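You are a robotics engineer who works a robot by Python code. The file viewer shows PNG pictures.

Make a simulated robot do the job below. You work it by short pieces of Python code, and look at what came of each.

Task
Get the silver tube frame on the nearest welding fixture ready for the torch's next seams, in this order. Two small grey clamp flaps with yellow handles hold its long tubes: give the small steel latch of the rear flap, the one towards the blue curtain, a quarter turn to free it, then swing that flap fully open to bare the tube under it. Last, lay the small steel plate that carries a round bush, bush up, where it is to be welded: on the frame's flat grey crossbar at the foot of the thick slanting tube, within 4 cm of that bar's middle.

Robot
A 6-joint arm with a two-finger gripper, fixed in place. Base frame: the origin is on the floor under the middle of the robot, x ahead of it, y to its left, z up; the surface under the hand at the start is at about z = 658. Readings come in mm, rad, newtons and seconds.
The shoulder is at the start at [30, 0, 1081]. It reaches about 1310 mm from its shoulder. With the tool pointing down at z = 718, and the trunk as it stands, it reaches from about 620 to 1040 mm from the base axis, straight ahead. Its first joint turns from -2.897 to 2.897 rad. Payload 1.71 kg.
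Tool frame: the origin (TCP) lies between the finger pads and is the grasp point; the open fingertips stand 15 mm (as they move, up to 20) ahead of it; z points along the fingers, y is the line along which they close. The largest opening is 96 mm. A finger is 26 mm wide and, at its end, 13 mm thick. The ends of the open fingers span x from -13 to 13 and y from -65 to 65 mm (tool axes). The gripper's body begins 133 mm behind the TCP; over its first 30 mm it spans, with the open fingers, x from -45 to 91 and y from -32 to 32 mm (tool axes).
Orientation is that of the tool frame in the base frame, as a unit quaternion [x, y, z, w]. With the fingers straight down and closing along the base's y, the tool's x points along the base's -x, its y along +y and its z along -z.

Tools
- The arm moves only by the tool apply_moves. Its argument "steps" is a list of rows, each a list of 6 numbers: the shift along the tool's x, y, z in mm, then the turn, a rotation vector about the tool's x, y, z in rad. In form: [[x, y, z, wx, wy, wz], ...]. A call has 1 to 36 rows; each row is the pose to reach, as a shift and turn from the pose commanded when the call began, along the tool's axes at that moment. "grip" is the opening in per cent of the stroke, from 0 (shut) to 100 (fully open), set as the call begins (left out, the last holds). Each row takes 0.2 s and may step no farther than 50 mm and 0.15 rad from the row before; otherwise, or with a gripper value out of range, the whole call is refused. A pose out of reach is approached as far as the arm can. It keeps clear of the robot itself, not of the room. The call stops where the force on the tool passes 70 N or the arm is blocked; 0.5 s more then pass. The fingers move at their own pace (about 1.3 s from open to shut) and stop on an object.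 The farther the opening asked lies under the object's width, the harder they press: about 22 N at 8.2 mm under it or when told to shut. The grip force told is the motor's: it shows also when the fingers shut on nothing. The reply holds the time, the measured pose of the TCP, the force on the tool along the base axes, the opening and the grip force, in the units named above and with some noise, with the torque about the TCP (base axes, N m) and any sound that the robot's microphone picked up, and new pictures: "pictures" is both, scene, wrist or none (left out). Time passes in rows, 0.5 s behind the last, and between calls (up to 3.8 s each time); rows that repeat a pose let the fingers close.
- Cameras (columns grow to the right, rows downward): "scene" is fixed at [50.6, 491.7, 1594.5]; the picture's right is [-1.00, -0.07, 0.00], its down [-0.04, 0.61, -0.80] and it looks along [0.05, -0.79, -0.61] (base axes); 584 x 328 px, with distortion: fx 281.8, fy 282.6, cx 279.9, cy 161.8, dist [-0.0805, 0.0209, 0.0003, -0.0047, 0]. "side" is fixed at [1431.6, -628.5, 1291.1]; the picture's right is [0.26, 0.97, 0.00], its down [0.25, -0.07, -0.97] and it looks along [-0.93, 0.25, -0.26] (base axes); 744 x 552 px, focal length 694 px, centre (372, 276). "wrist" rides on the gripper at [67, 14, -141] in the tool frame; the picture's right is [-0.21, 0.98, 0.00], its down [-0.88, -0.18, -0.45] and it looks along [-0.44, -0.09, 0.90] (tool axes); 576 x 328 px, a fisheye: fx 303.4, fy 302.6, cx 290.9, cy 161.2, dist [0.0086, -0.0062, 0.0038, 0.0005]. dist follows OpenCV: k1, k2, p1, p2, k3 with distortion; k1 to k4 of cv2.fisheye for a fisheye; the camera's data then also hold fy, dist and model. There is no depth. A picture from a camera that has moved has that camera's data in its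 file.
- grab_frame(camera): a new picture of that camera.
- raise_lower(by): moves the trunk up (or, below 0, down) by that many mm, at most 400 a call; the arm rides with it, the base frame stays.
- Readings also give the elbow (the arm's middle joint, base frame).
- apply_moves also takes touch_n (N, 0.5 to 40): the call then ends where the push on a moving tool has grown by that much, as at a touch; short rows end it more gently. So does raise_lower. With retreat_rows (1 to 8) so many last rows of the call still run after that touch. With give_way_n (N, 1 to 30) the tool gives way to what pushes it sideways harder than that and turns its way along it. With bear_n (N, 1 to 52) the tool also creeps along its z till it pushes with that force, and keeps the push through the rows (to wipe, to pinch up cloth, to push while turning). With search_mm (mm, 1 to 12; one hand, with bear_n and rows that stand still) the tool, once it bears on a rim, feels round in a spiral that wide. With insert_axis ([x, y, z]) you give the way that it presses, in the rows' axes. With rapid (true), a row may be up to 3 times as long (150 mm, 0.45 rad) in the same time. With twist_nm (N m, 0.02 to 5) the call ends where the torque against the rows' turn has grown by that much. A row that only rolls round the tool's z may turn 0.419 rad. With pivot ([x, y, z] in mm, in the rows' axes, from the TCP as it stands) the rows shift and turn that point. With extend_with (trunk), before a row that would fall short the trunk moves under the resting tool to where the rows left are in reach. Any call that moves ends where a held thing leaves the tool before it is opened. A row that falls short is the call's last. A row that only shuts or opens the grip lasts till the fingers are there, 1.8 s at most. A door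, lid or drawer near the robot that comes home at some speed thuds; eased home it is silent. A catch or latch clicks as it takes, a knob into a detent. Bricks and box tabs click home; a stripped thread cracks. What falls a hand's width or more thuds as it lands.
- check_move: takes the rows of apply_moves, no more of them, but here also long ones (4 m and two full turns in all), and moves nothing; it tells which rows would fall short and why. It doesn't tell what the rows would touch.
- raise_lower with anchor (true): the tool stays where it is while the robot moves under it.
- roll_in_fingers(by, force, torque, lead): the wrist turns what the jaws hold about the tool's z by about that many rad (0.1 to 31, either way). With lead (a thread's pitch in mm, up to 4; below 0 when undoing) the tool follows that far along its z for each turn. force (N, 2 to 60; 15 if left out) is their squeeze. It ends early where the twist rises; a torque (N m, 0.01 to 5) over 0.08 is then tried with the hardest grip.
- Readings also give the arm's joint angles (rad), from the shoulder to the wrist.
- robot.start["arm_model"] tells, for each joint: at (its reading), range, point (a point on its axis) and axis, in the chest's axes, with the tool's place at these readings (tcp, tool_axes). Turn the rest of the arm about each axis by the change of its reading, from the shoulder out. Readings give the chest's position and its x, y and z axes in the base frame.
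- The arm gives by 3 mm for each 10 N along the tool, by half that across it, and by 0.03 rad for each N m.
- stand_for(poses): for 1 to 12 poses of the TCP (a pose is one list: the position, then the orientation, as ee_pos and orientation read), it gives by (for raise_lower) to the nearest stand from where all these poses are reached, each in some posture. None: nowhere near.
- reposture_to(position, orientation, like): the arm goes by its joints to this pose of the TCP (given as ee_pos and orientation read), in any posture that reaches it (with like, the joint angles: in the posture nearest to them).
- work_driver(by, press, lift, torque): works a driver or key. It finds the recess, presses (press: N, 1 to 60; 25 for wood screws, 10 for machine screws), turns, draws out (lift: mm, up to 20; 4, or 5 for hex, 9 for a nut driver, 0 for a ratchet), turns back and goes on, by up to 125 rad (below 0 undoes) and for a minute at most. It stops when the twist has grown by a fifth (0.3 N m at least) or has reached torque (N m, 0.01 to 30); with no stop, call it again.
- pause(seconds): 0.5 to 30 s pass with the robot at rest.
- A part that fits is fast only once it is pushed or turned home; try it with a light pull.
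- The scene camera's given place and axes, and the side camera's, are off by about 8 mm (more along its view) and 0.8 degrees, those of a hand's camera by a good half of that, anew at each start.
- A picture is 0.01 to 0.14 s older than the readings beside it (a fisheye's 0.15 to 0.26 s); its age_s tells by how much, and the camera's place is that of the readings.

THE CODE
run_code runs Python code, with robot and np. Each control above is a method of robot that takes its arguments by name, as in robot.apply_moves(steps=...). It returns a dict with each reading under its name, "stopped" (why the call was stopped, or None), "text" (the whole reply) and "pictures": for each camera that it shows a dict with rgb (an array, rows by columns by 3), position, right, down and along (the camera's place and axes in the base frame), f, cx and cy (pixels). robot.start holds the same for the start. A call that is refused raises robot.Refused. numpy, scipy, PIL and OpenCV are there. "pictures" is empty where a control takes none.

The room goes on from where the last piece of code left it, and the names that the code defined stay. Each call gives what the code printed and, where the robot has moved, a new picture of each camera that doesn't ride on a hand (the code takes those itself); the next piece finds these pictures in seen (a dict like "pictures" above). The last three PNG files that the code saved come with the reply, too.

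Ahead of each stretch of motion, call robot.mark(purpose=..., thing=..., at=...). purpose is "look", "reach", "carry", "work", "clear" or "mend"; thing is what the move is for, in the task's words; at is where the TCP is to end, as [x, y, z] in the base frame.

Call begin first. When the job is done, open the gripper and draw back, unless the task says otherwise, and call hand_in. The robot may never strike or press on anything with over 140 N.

Request:
begin()

```text
The code runs in /workdir/runs/start0.
time: 0.0
ee_pos: [252.5, -383.5, 1222.4]
orientation: [0.0, 1.0, -0.001, -0.001]
wrist_force: [0.1, 0.0, -0.6]
moment: [0.01, 0.01, -0.01]
opening: 95.8
finger_force: 0.0
joint angles: [1.091, -0.243, 0.0, 1.759, 0.012, 1.562, -1.091]
elbow: [-26.3, 105.6, 1566.0]
trunk travel left (down, up): [-248.0, 142.0]
chest position: [16.6, -0.5, 1080.3]
chest axes: [[0.9999, 0.0002, -0.0155], [-0.0002, 1.0, 0.0], [0.0155, 0.0, 0.9999]]
at 0 s; pictures: scene, side
```

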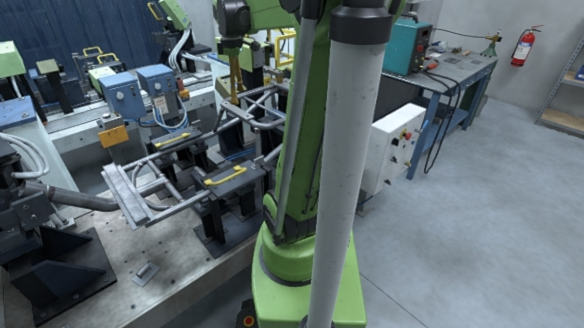

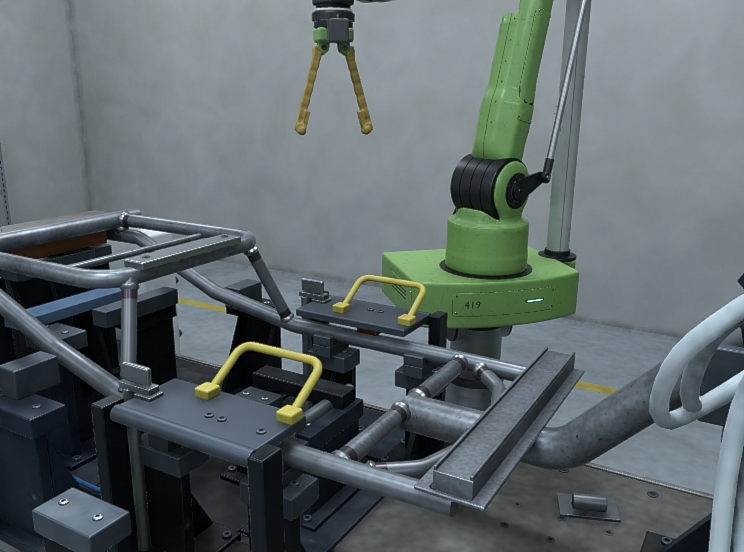

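```python
from PIL import Image
import cv2, json
print(robot.start.keys())
print(robot.start['arm_model'])
P={}
for c in ['scene','side','wrist']:
    r=robot.grab_frame(camera=c)
    p=r['pictures'][c]; P[c]=p
    print(c,{k:v for k,v in p.items() if k!='rgb'})
    im=Image.fromarray(p['rgb']); im.resize((im.width*2,im.height*2),Image.LANCZOS).save(c+'0.png')
```

```text
dict_keys(['stopped', 'text', 'time', 'ee_pos', 'orientation', 'wrist_force', 'moment', 'opening', 'finger_force', 'joint angles', 'elbow', 'trunk travel left (down, up)', 'chest position', 'chest axes', 'pictures', 'arm_model'])
{'at': [1.09101, -0.24278, 0.0, 1.75999, 0.01204, 1.56242, -1.09101], 'range': [[-2.86234, 2.86234], [-0.90757, 1.46608], [0.0, 0.0], [0.48869, 2.9147], [-2.86234, 2.86234], [-2.00713, 2.00713], [-3.00197, 3.00197]], 'point': [[16.0, 0.0, -177.4], [13.2, 0.0, 0.6], [-5.6, 31.9, 145.7], [-49.7, 106.5, 484.3], [160.6, -295.0, 400.9], [206.7, -383.7, 401.6], [208.7, -383.8, 336.6]], 'axis': [[0.0155, 0.0, -0.9999], [0.0, 0.0, 0.0], [0.0, 0.0, 0.0], [0.0, 0.0, 0.0], [0.4616, -0.8871, 0.0072], [0.8867, 0.4616, 0.0257], [0.0299, -0.0019, -0.9996]], 'slides': [False, False, False, False, False, False, False], 'tcp': [214.3, -384.2, 149.7], 'tool_axes': [[-0.9996, 0.0001, -0.0299], [0.0001, 1.0, -0.0018], [0.0299, -0.0019, -0.9996]]}
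scene {'position': array([  50.6,  491.7, 1594.5]), 'right': array([-0.9979, -0.0653,  0.    ]), 'down': array([-0.0396,  0.6052, -0.7951]), 'along': array([ 0.052 , -0.7934, -0.6065]), 'f': 281.8, 'cx': 279.9, 'cy': 161.8, 'fy': 282.6, 'dist': array([-0.0805,  0.0209,  0.0003, -0.0047,  0.    ]), 'model': 'radial', 'age_s': 0.099}
side {'position': array([1431.6, -628.5, 1291.1]), 'right': array([0.2558, 0.9667, 0.    ]), 'down': array([ 0.2491, -0.0659, -0.9662]), 'along': array([-0.9341,  0.2472, -0.2577]), 'f': 693.8, 'cx': 372.0, 'cy': 276.0, 'age_s': 0.097}
wrist {'position': array([ 185.6, -370.4, 1363.8]), 'right': array([ 2.059e-01,  9.786e-01, -1.000e-04]), 'down': array([ 0.8766, -0.1844,  0.4445]), 'along': array([ 0.4349, -0.0917, -0.8958]), 'f': 303.4, 'cx': 290.9, 'cy': 161.2, 'fy': 302.6, 'dist': array([ 0.0086, -0.0062,  0.0038,  0.0005]), 'model': 'fisheye', 'age_s': 0.175}
at 0 s; pictures: scene0.png, side0.png, wrist0.png
```

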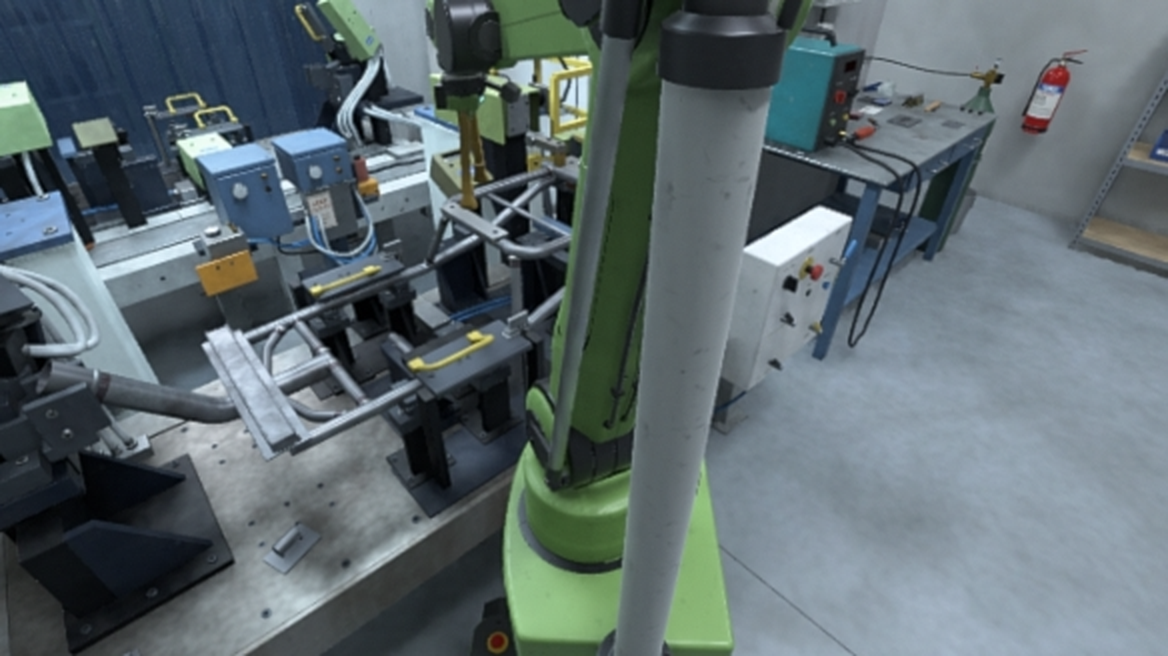

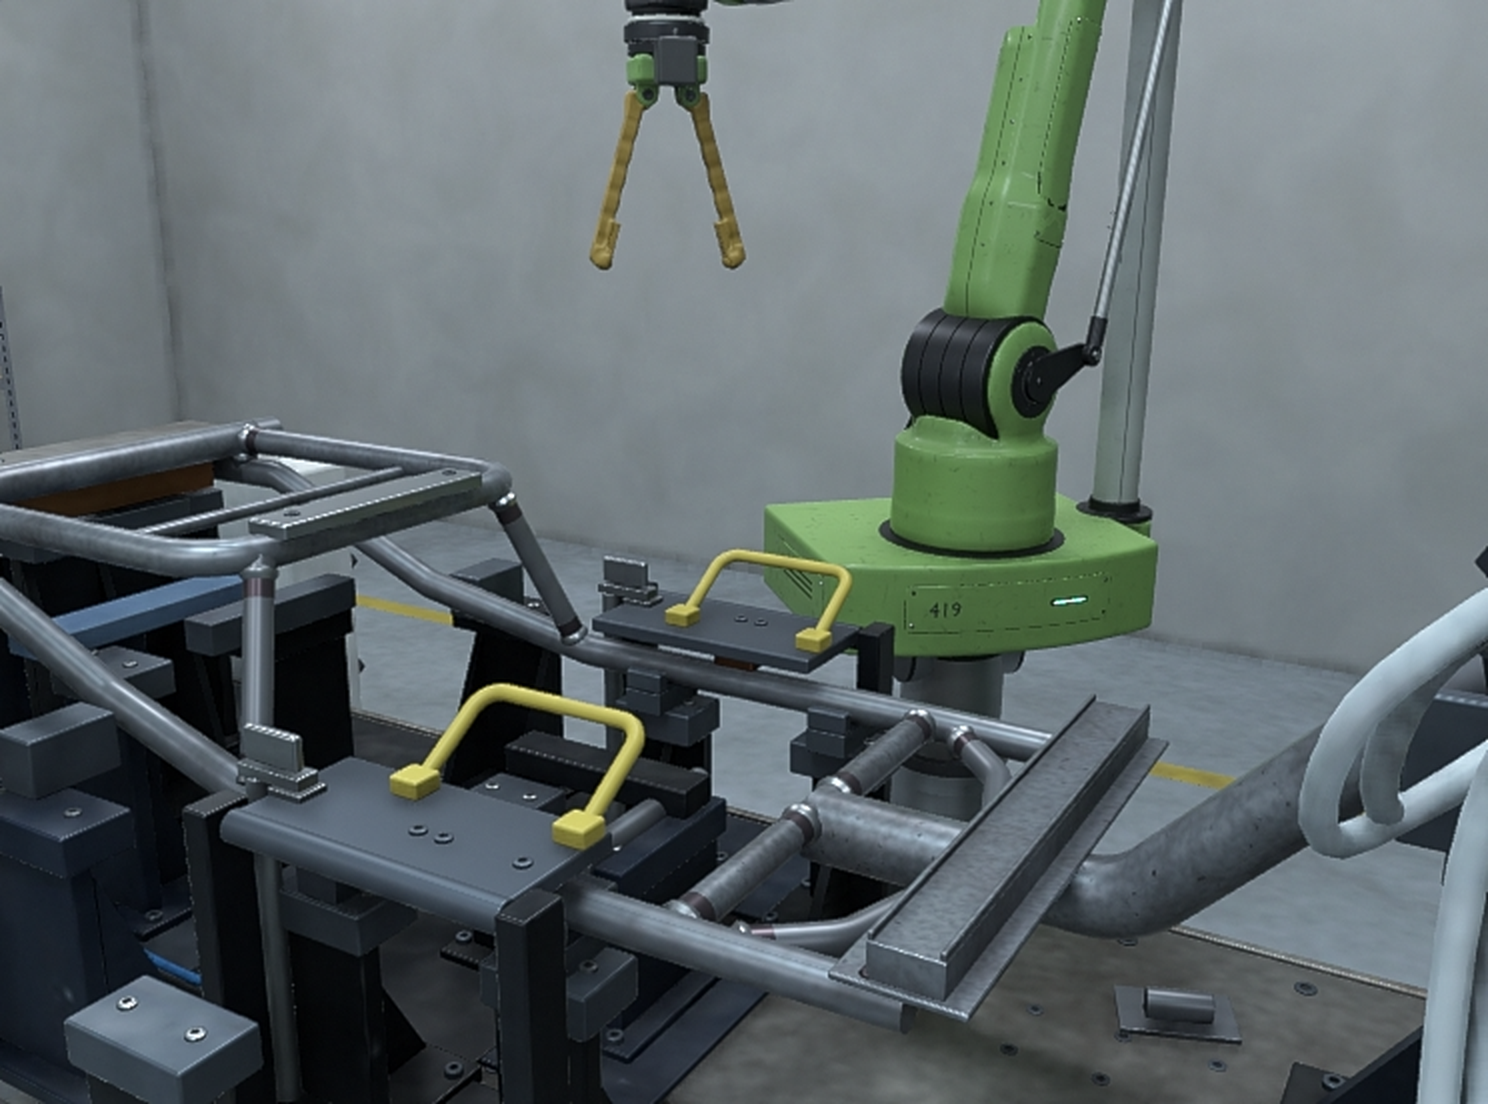

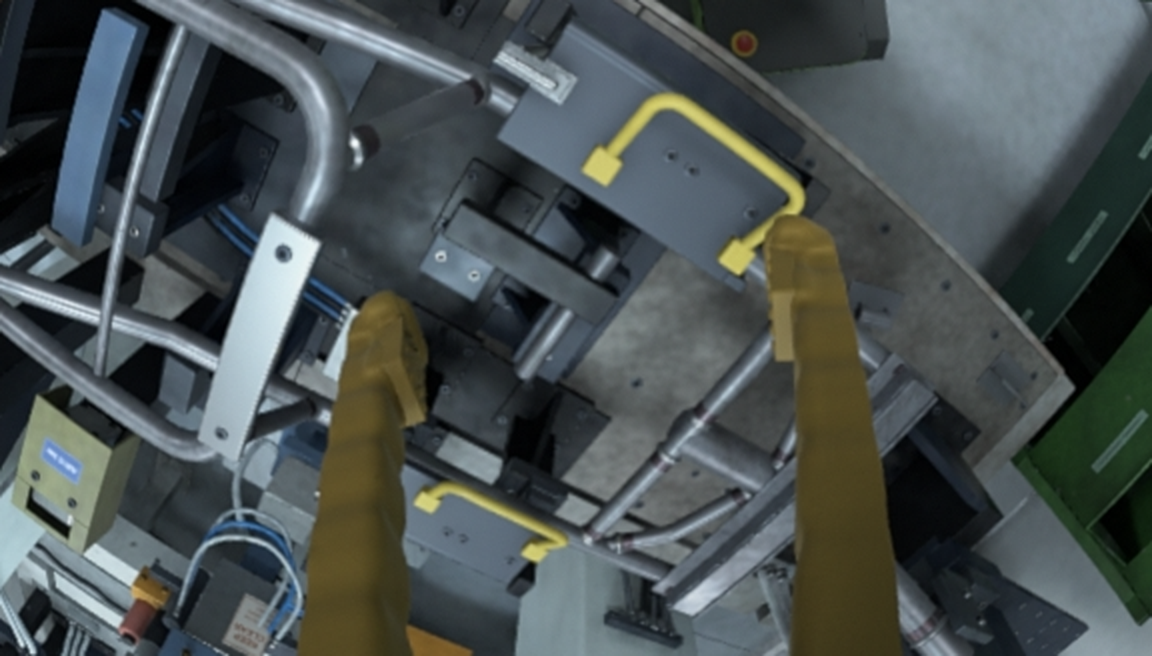

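```python
from scipy.spatial.transform import Rotation as Rot
from scipy.optimize import least_squares
from PIL import ImageDraw
def K(p): return np.array([[p['f'],0,p['cx']],[0,p.get('fy',p['f']),p['cy']],[0,0,1.]])
def Rc(p): return np.array([p['right'],p['down'],p['along']])
def proj(p,X):
    X=np.atleast_2d(np.array(X,float)); Xc=(X-p['position'])@Rc(p).T
    m=p.get('model')
    if m=='fisheye':
        r=np.hypot(Xc[:,0],Xc[:,1]); th=np.arctan2(r,Xc[:,2]); k=p['dist']
        td=th*(1+k[0]*th**2+k[1]*th**4+k[2]*th**6+k[3]*th**8)
        s=td/np.maximum(r,1e-9)
        return np.c_[p['f']*Xc[:,0]*s+p['cx'],p['fy']*Xc[:,1]*s+p['cy']]
    d=np.array(p['dist'],float) if m else np.zeros(5)
    return cv2.projectPoints(Xc.reshape(-1,1,3),np.zeros(3),np.zeros(3),K(p),d)[0].reshape(-1,2)
def ray(p,uv):
    uv=np.array(uv,float).reshape(1,1,2); m=p.get('model')
    if m=='fisheye':
        x=(uv[0,0,0]-p['cx'])/p['f']; y=(uv[0,0,1]-p['cy'])/p['fy']; td=np.hypot(x,y); th=td; k=p['dist']
        for i in range(20): th=td/(1+k[0]*th**2+k[1]*th**4+k[2]*th**6+k[3]*th**8)
        v=np.array([x/td*np.sin(th),y/td*np.sin(th),np.cos(th)])
    else:
        d=np.array(p['dist'],float) if m else np.zeros(5)
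        n=cv2.undistortPointsIter(uv,K(p),d,None,None,(cv2.TERM_CRITERIA_COUNT,50,1e-9))[0,0]; v=np.array([n[0],n[1],1])
    v=Rc(p).T@v; return v/np.linalg.norm(v)
def tri(obs):
    A=np.zeros((3,3));b=np.zeros(3)
    for p,uv in obs:
        d=ray(p,uv);M=np.eye(3)-np.outer(d,d);A+=M;b+=M@p['position']
    X=np.linalg.solve(A,b)
    return X.round(1),[ (proj(p,X)[0]-uv).round(1) for p,uv in obs]
def onz(p,uv,z):
    d=ray(p,uv); return (p['position']+d*(z-p['position'][2])/d[2]).round(1)
def crop(p,box,s,name,pts=None,step=10,gain=1.0):
    a=np.clip(p['rgb'].astype(float)*gain,0,255).astype(np.uint8)
    im=Image.fromarray(a).crop(box); im=im.resize((im.width*s,im.height*s),Image.BICUBIC)
    d=ImageDraw.Draw(im)
    for x in range((box[0]//step+1)*step,box[2],step):
        X=(x-box[0]+.5)*s; d.line([(X,0),(X,8)],fill=(255,255,0)); d.text((X-8,10),str(x),fill=(255,255,0))
    for y in range((box[1]//step+1)*step,box[3],step):
        Y=(y-box[1]+.5)*s; d.line([(0,Y),(8,Y)],fill=(255,255,0)); d.text((10,Y-5),str(y),fill=(255,255,0))
    if pts is not None:
        for u,v in proj(p,pts):
            X=(u-box[0]+.5)*s;Y=(v-box[1]+.5)*s; d.ellipse([X-2,Y-2,X+2,Y+2],fill=(255,0,0))
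    im.save(name)
def avg(c,n=8):
    L=[robot.grab_frame(camera=c)['pictures'][c] for i in range(n)]
    p=dict(L[-1]); p['rgb']=np.mean([q['rgb'] for q in L],0).round().astype(np.uint8); return p
P0={c:avg(c) for c in ['scene','side','wrist']}
crop(P0['side'],(90,320,340,500),6,'a.png')
crop(P0['scene'],(90,110,290,240),7,'b.png')
crop(P0['wrist'],(150,200,400,328),6,'c.png')
```

```text
at 0 s; pictures: a.png, b.png, c.png
```

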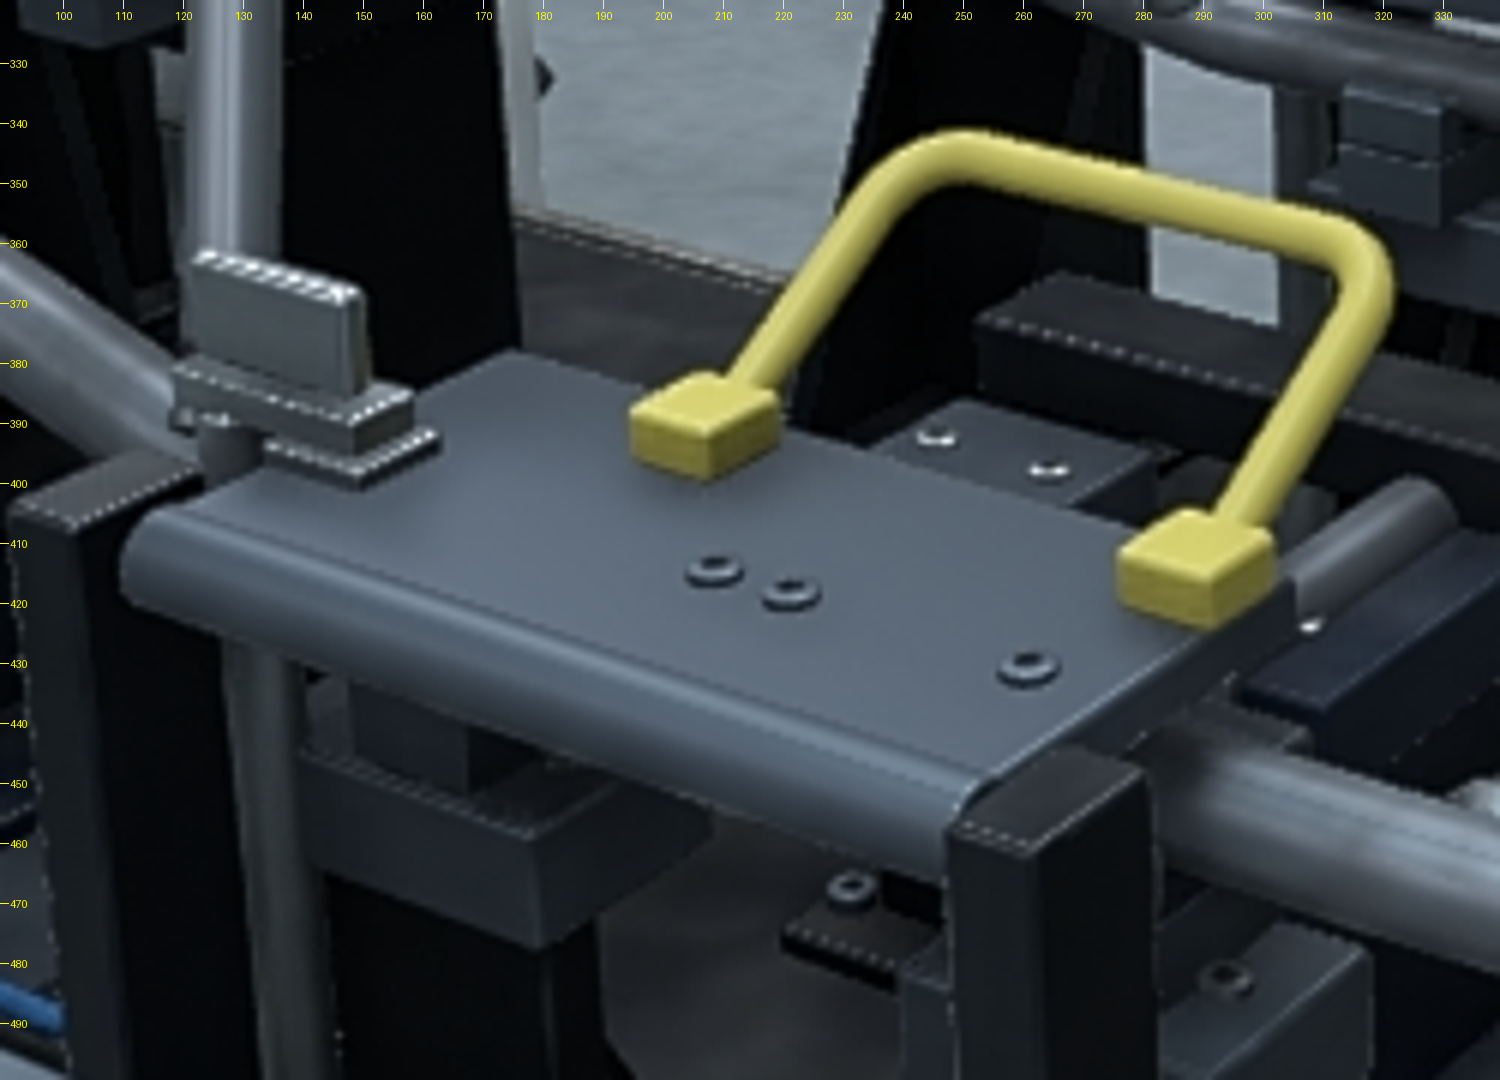

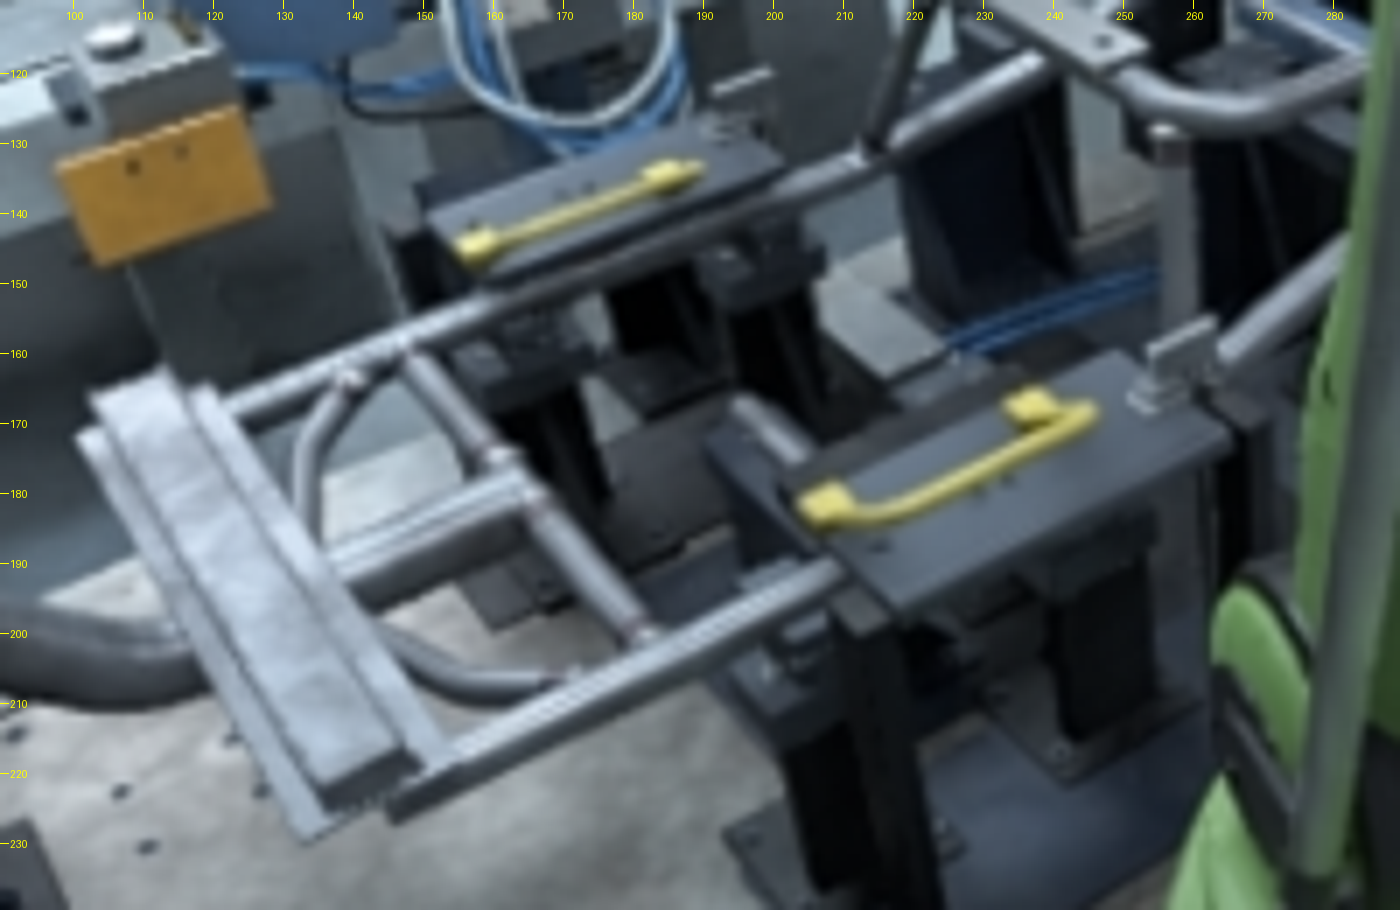

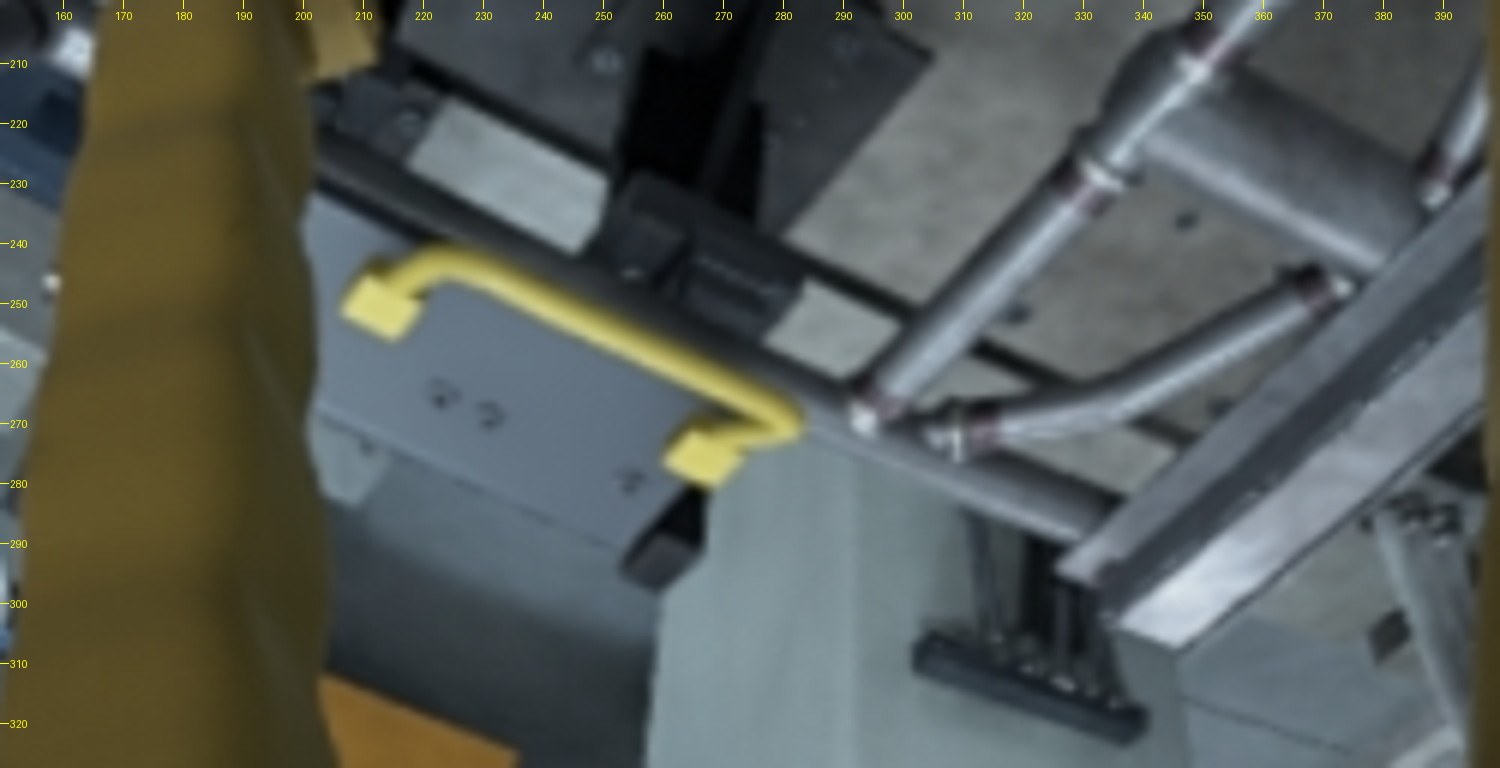

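```python
crop(P0['side'],(280,260,460,360),8,'a.png')
crop(P0['side'],(400,330,640,540),6,'b.png')
crop(P0['wrist'],(230,0,430,160),7,'c.png')
```

```text
at 0 s; pictures: a.png, b.png, c.png
```

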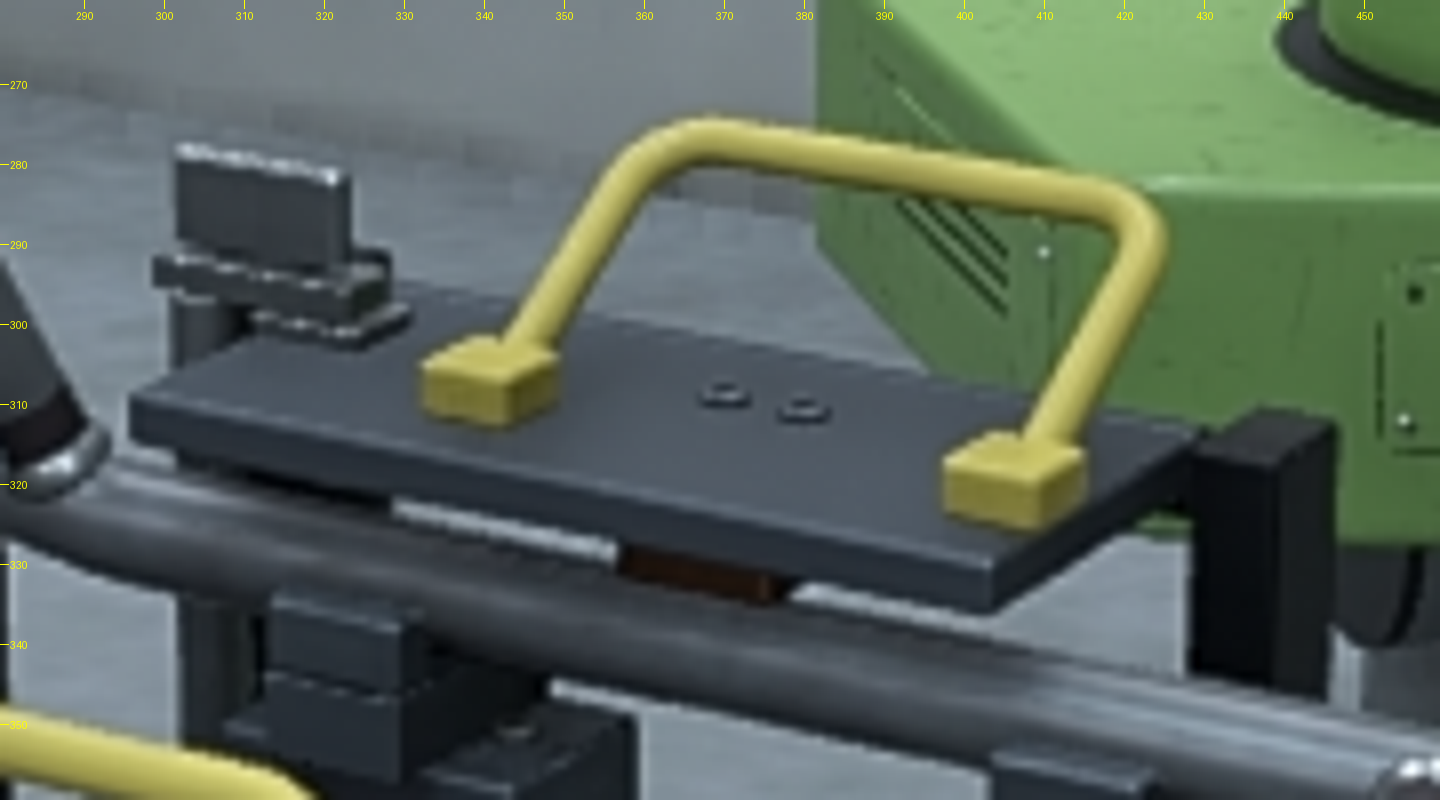

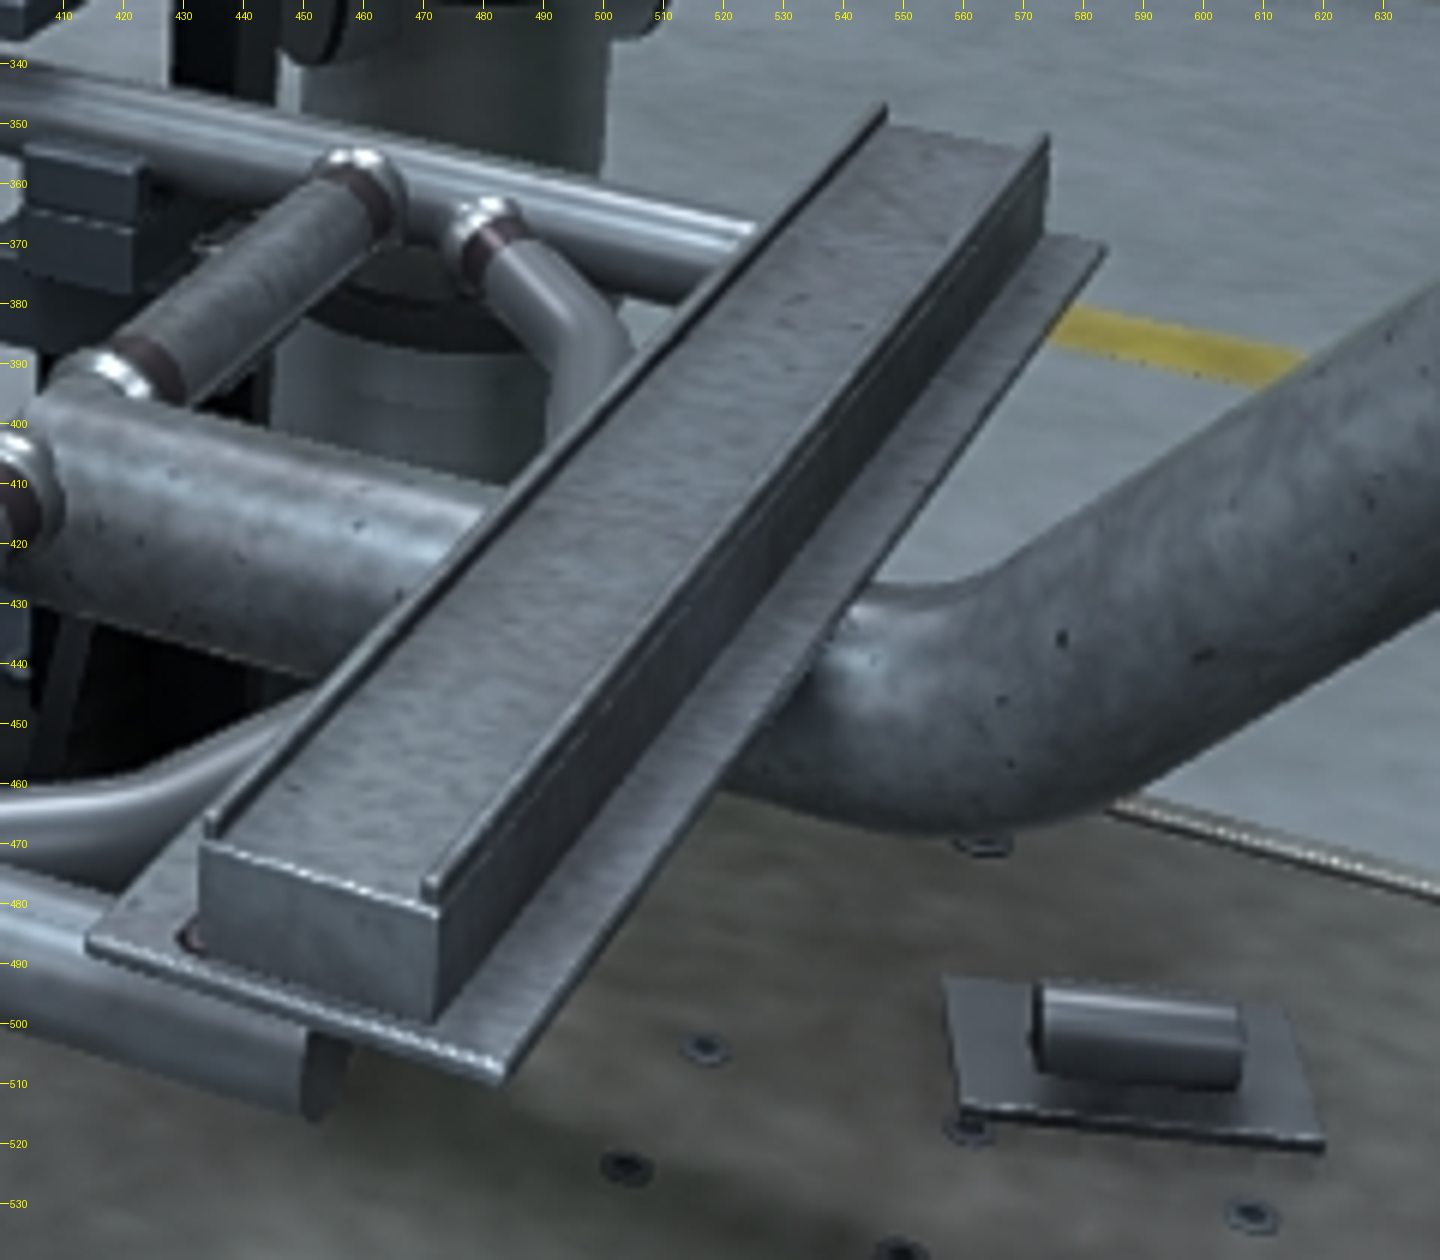

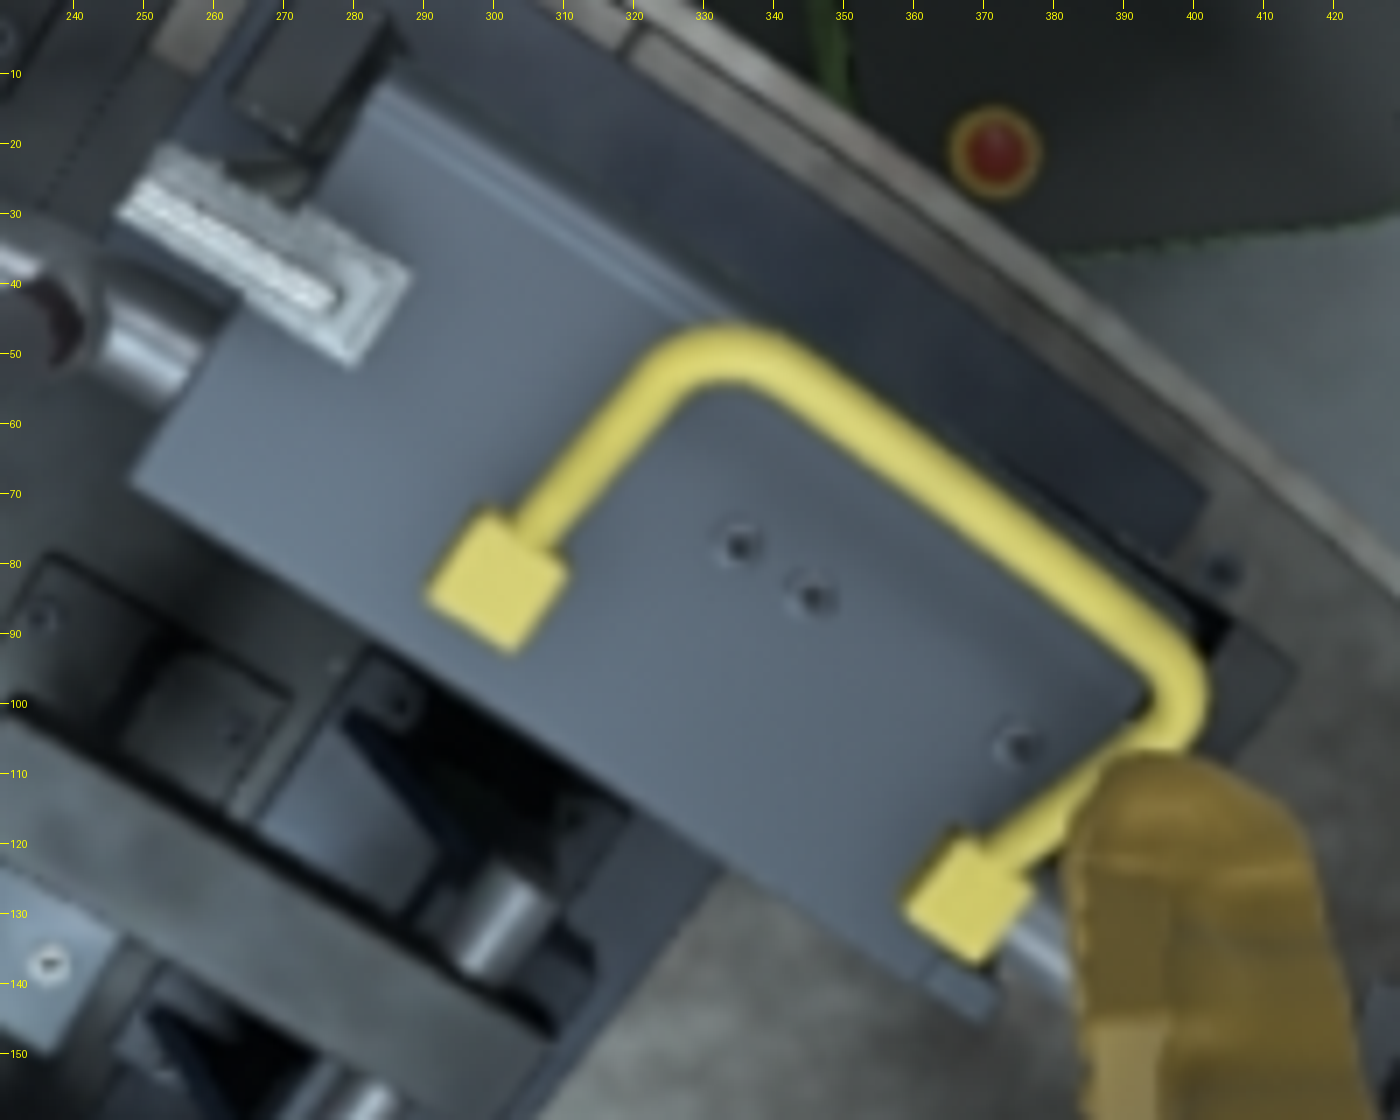

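```python
crop(P0['scene'],(100,220,230,320),10,'a.png')
crop(P0['wrist'],(420,90,560,250),7,'b.png',gain=1.4)
crop(P0['side'],(100,90,400,300),5,'c.png')
```

```text
at 0 s; pictures: a.png, b.png, c.png
```

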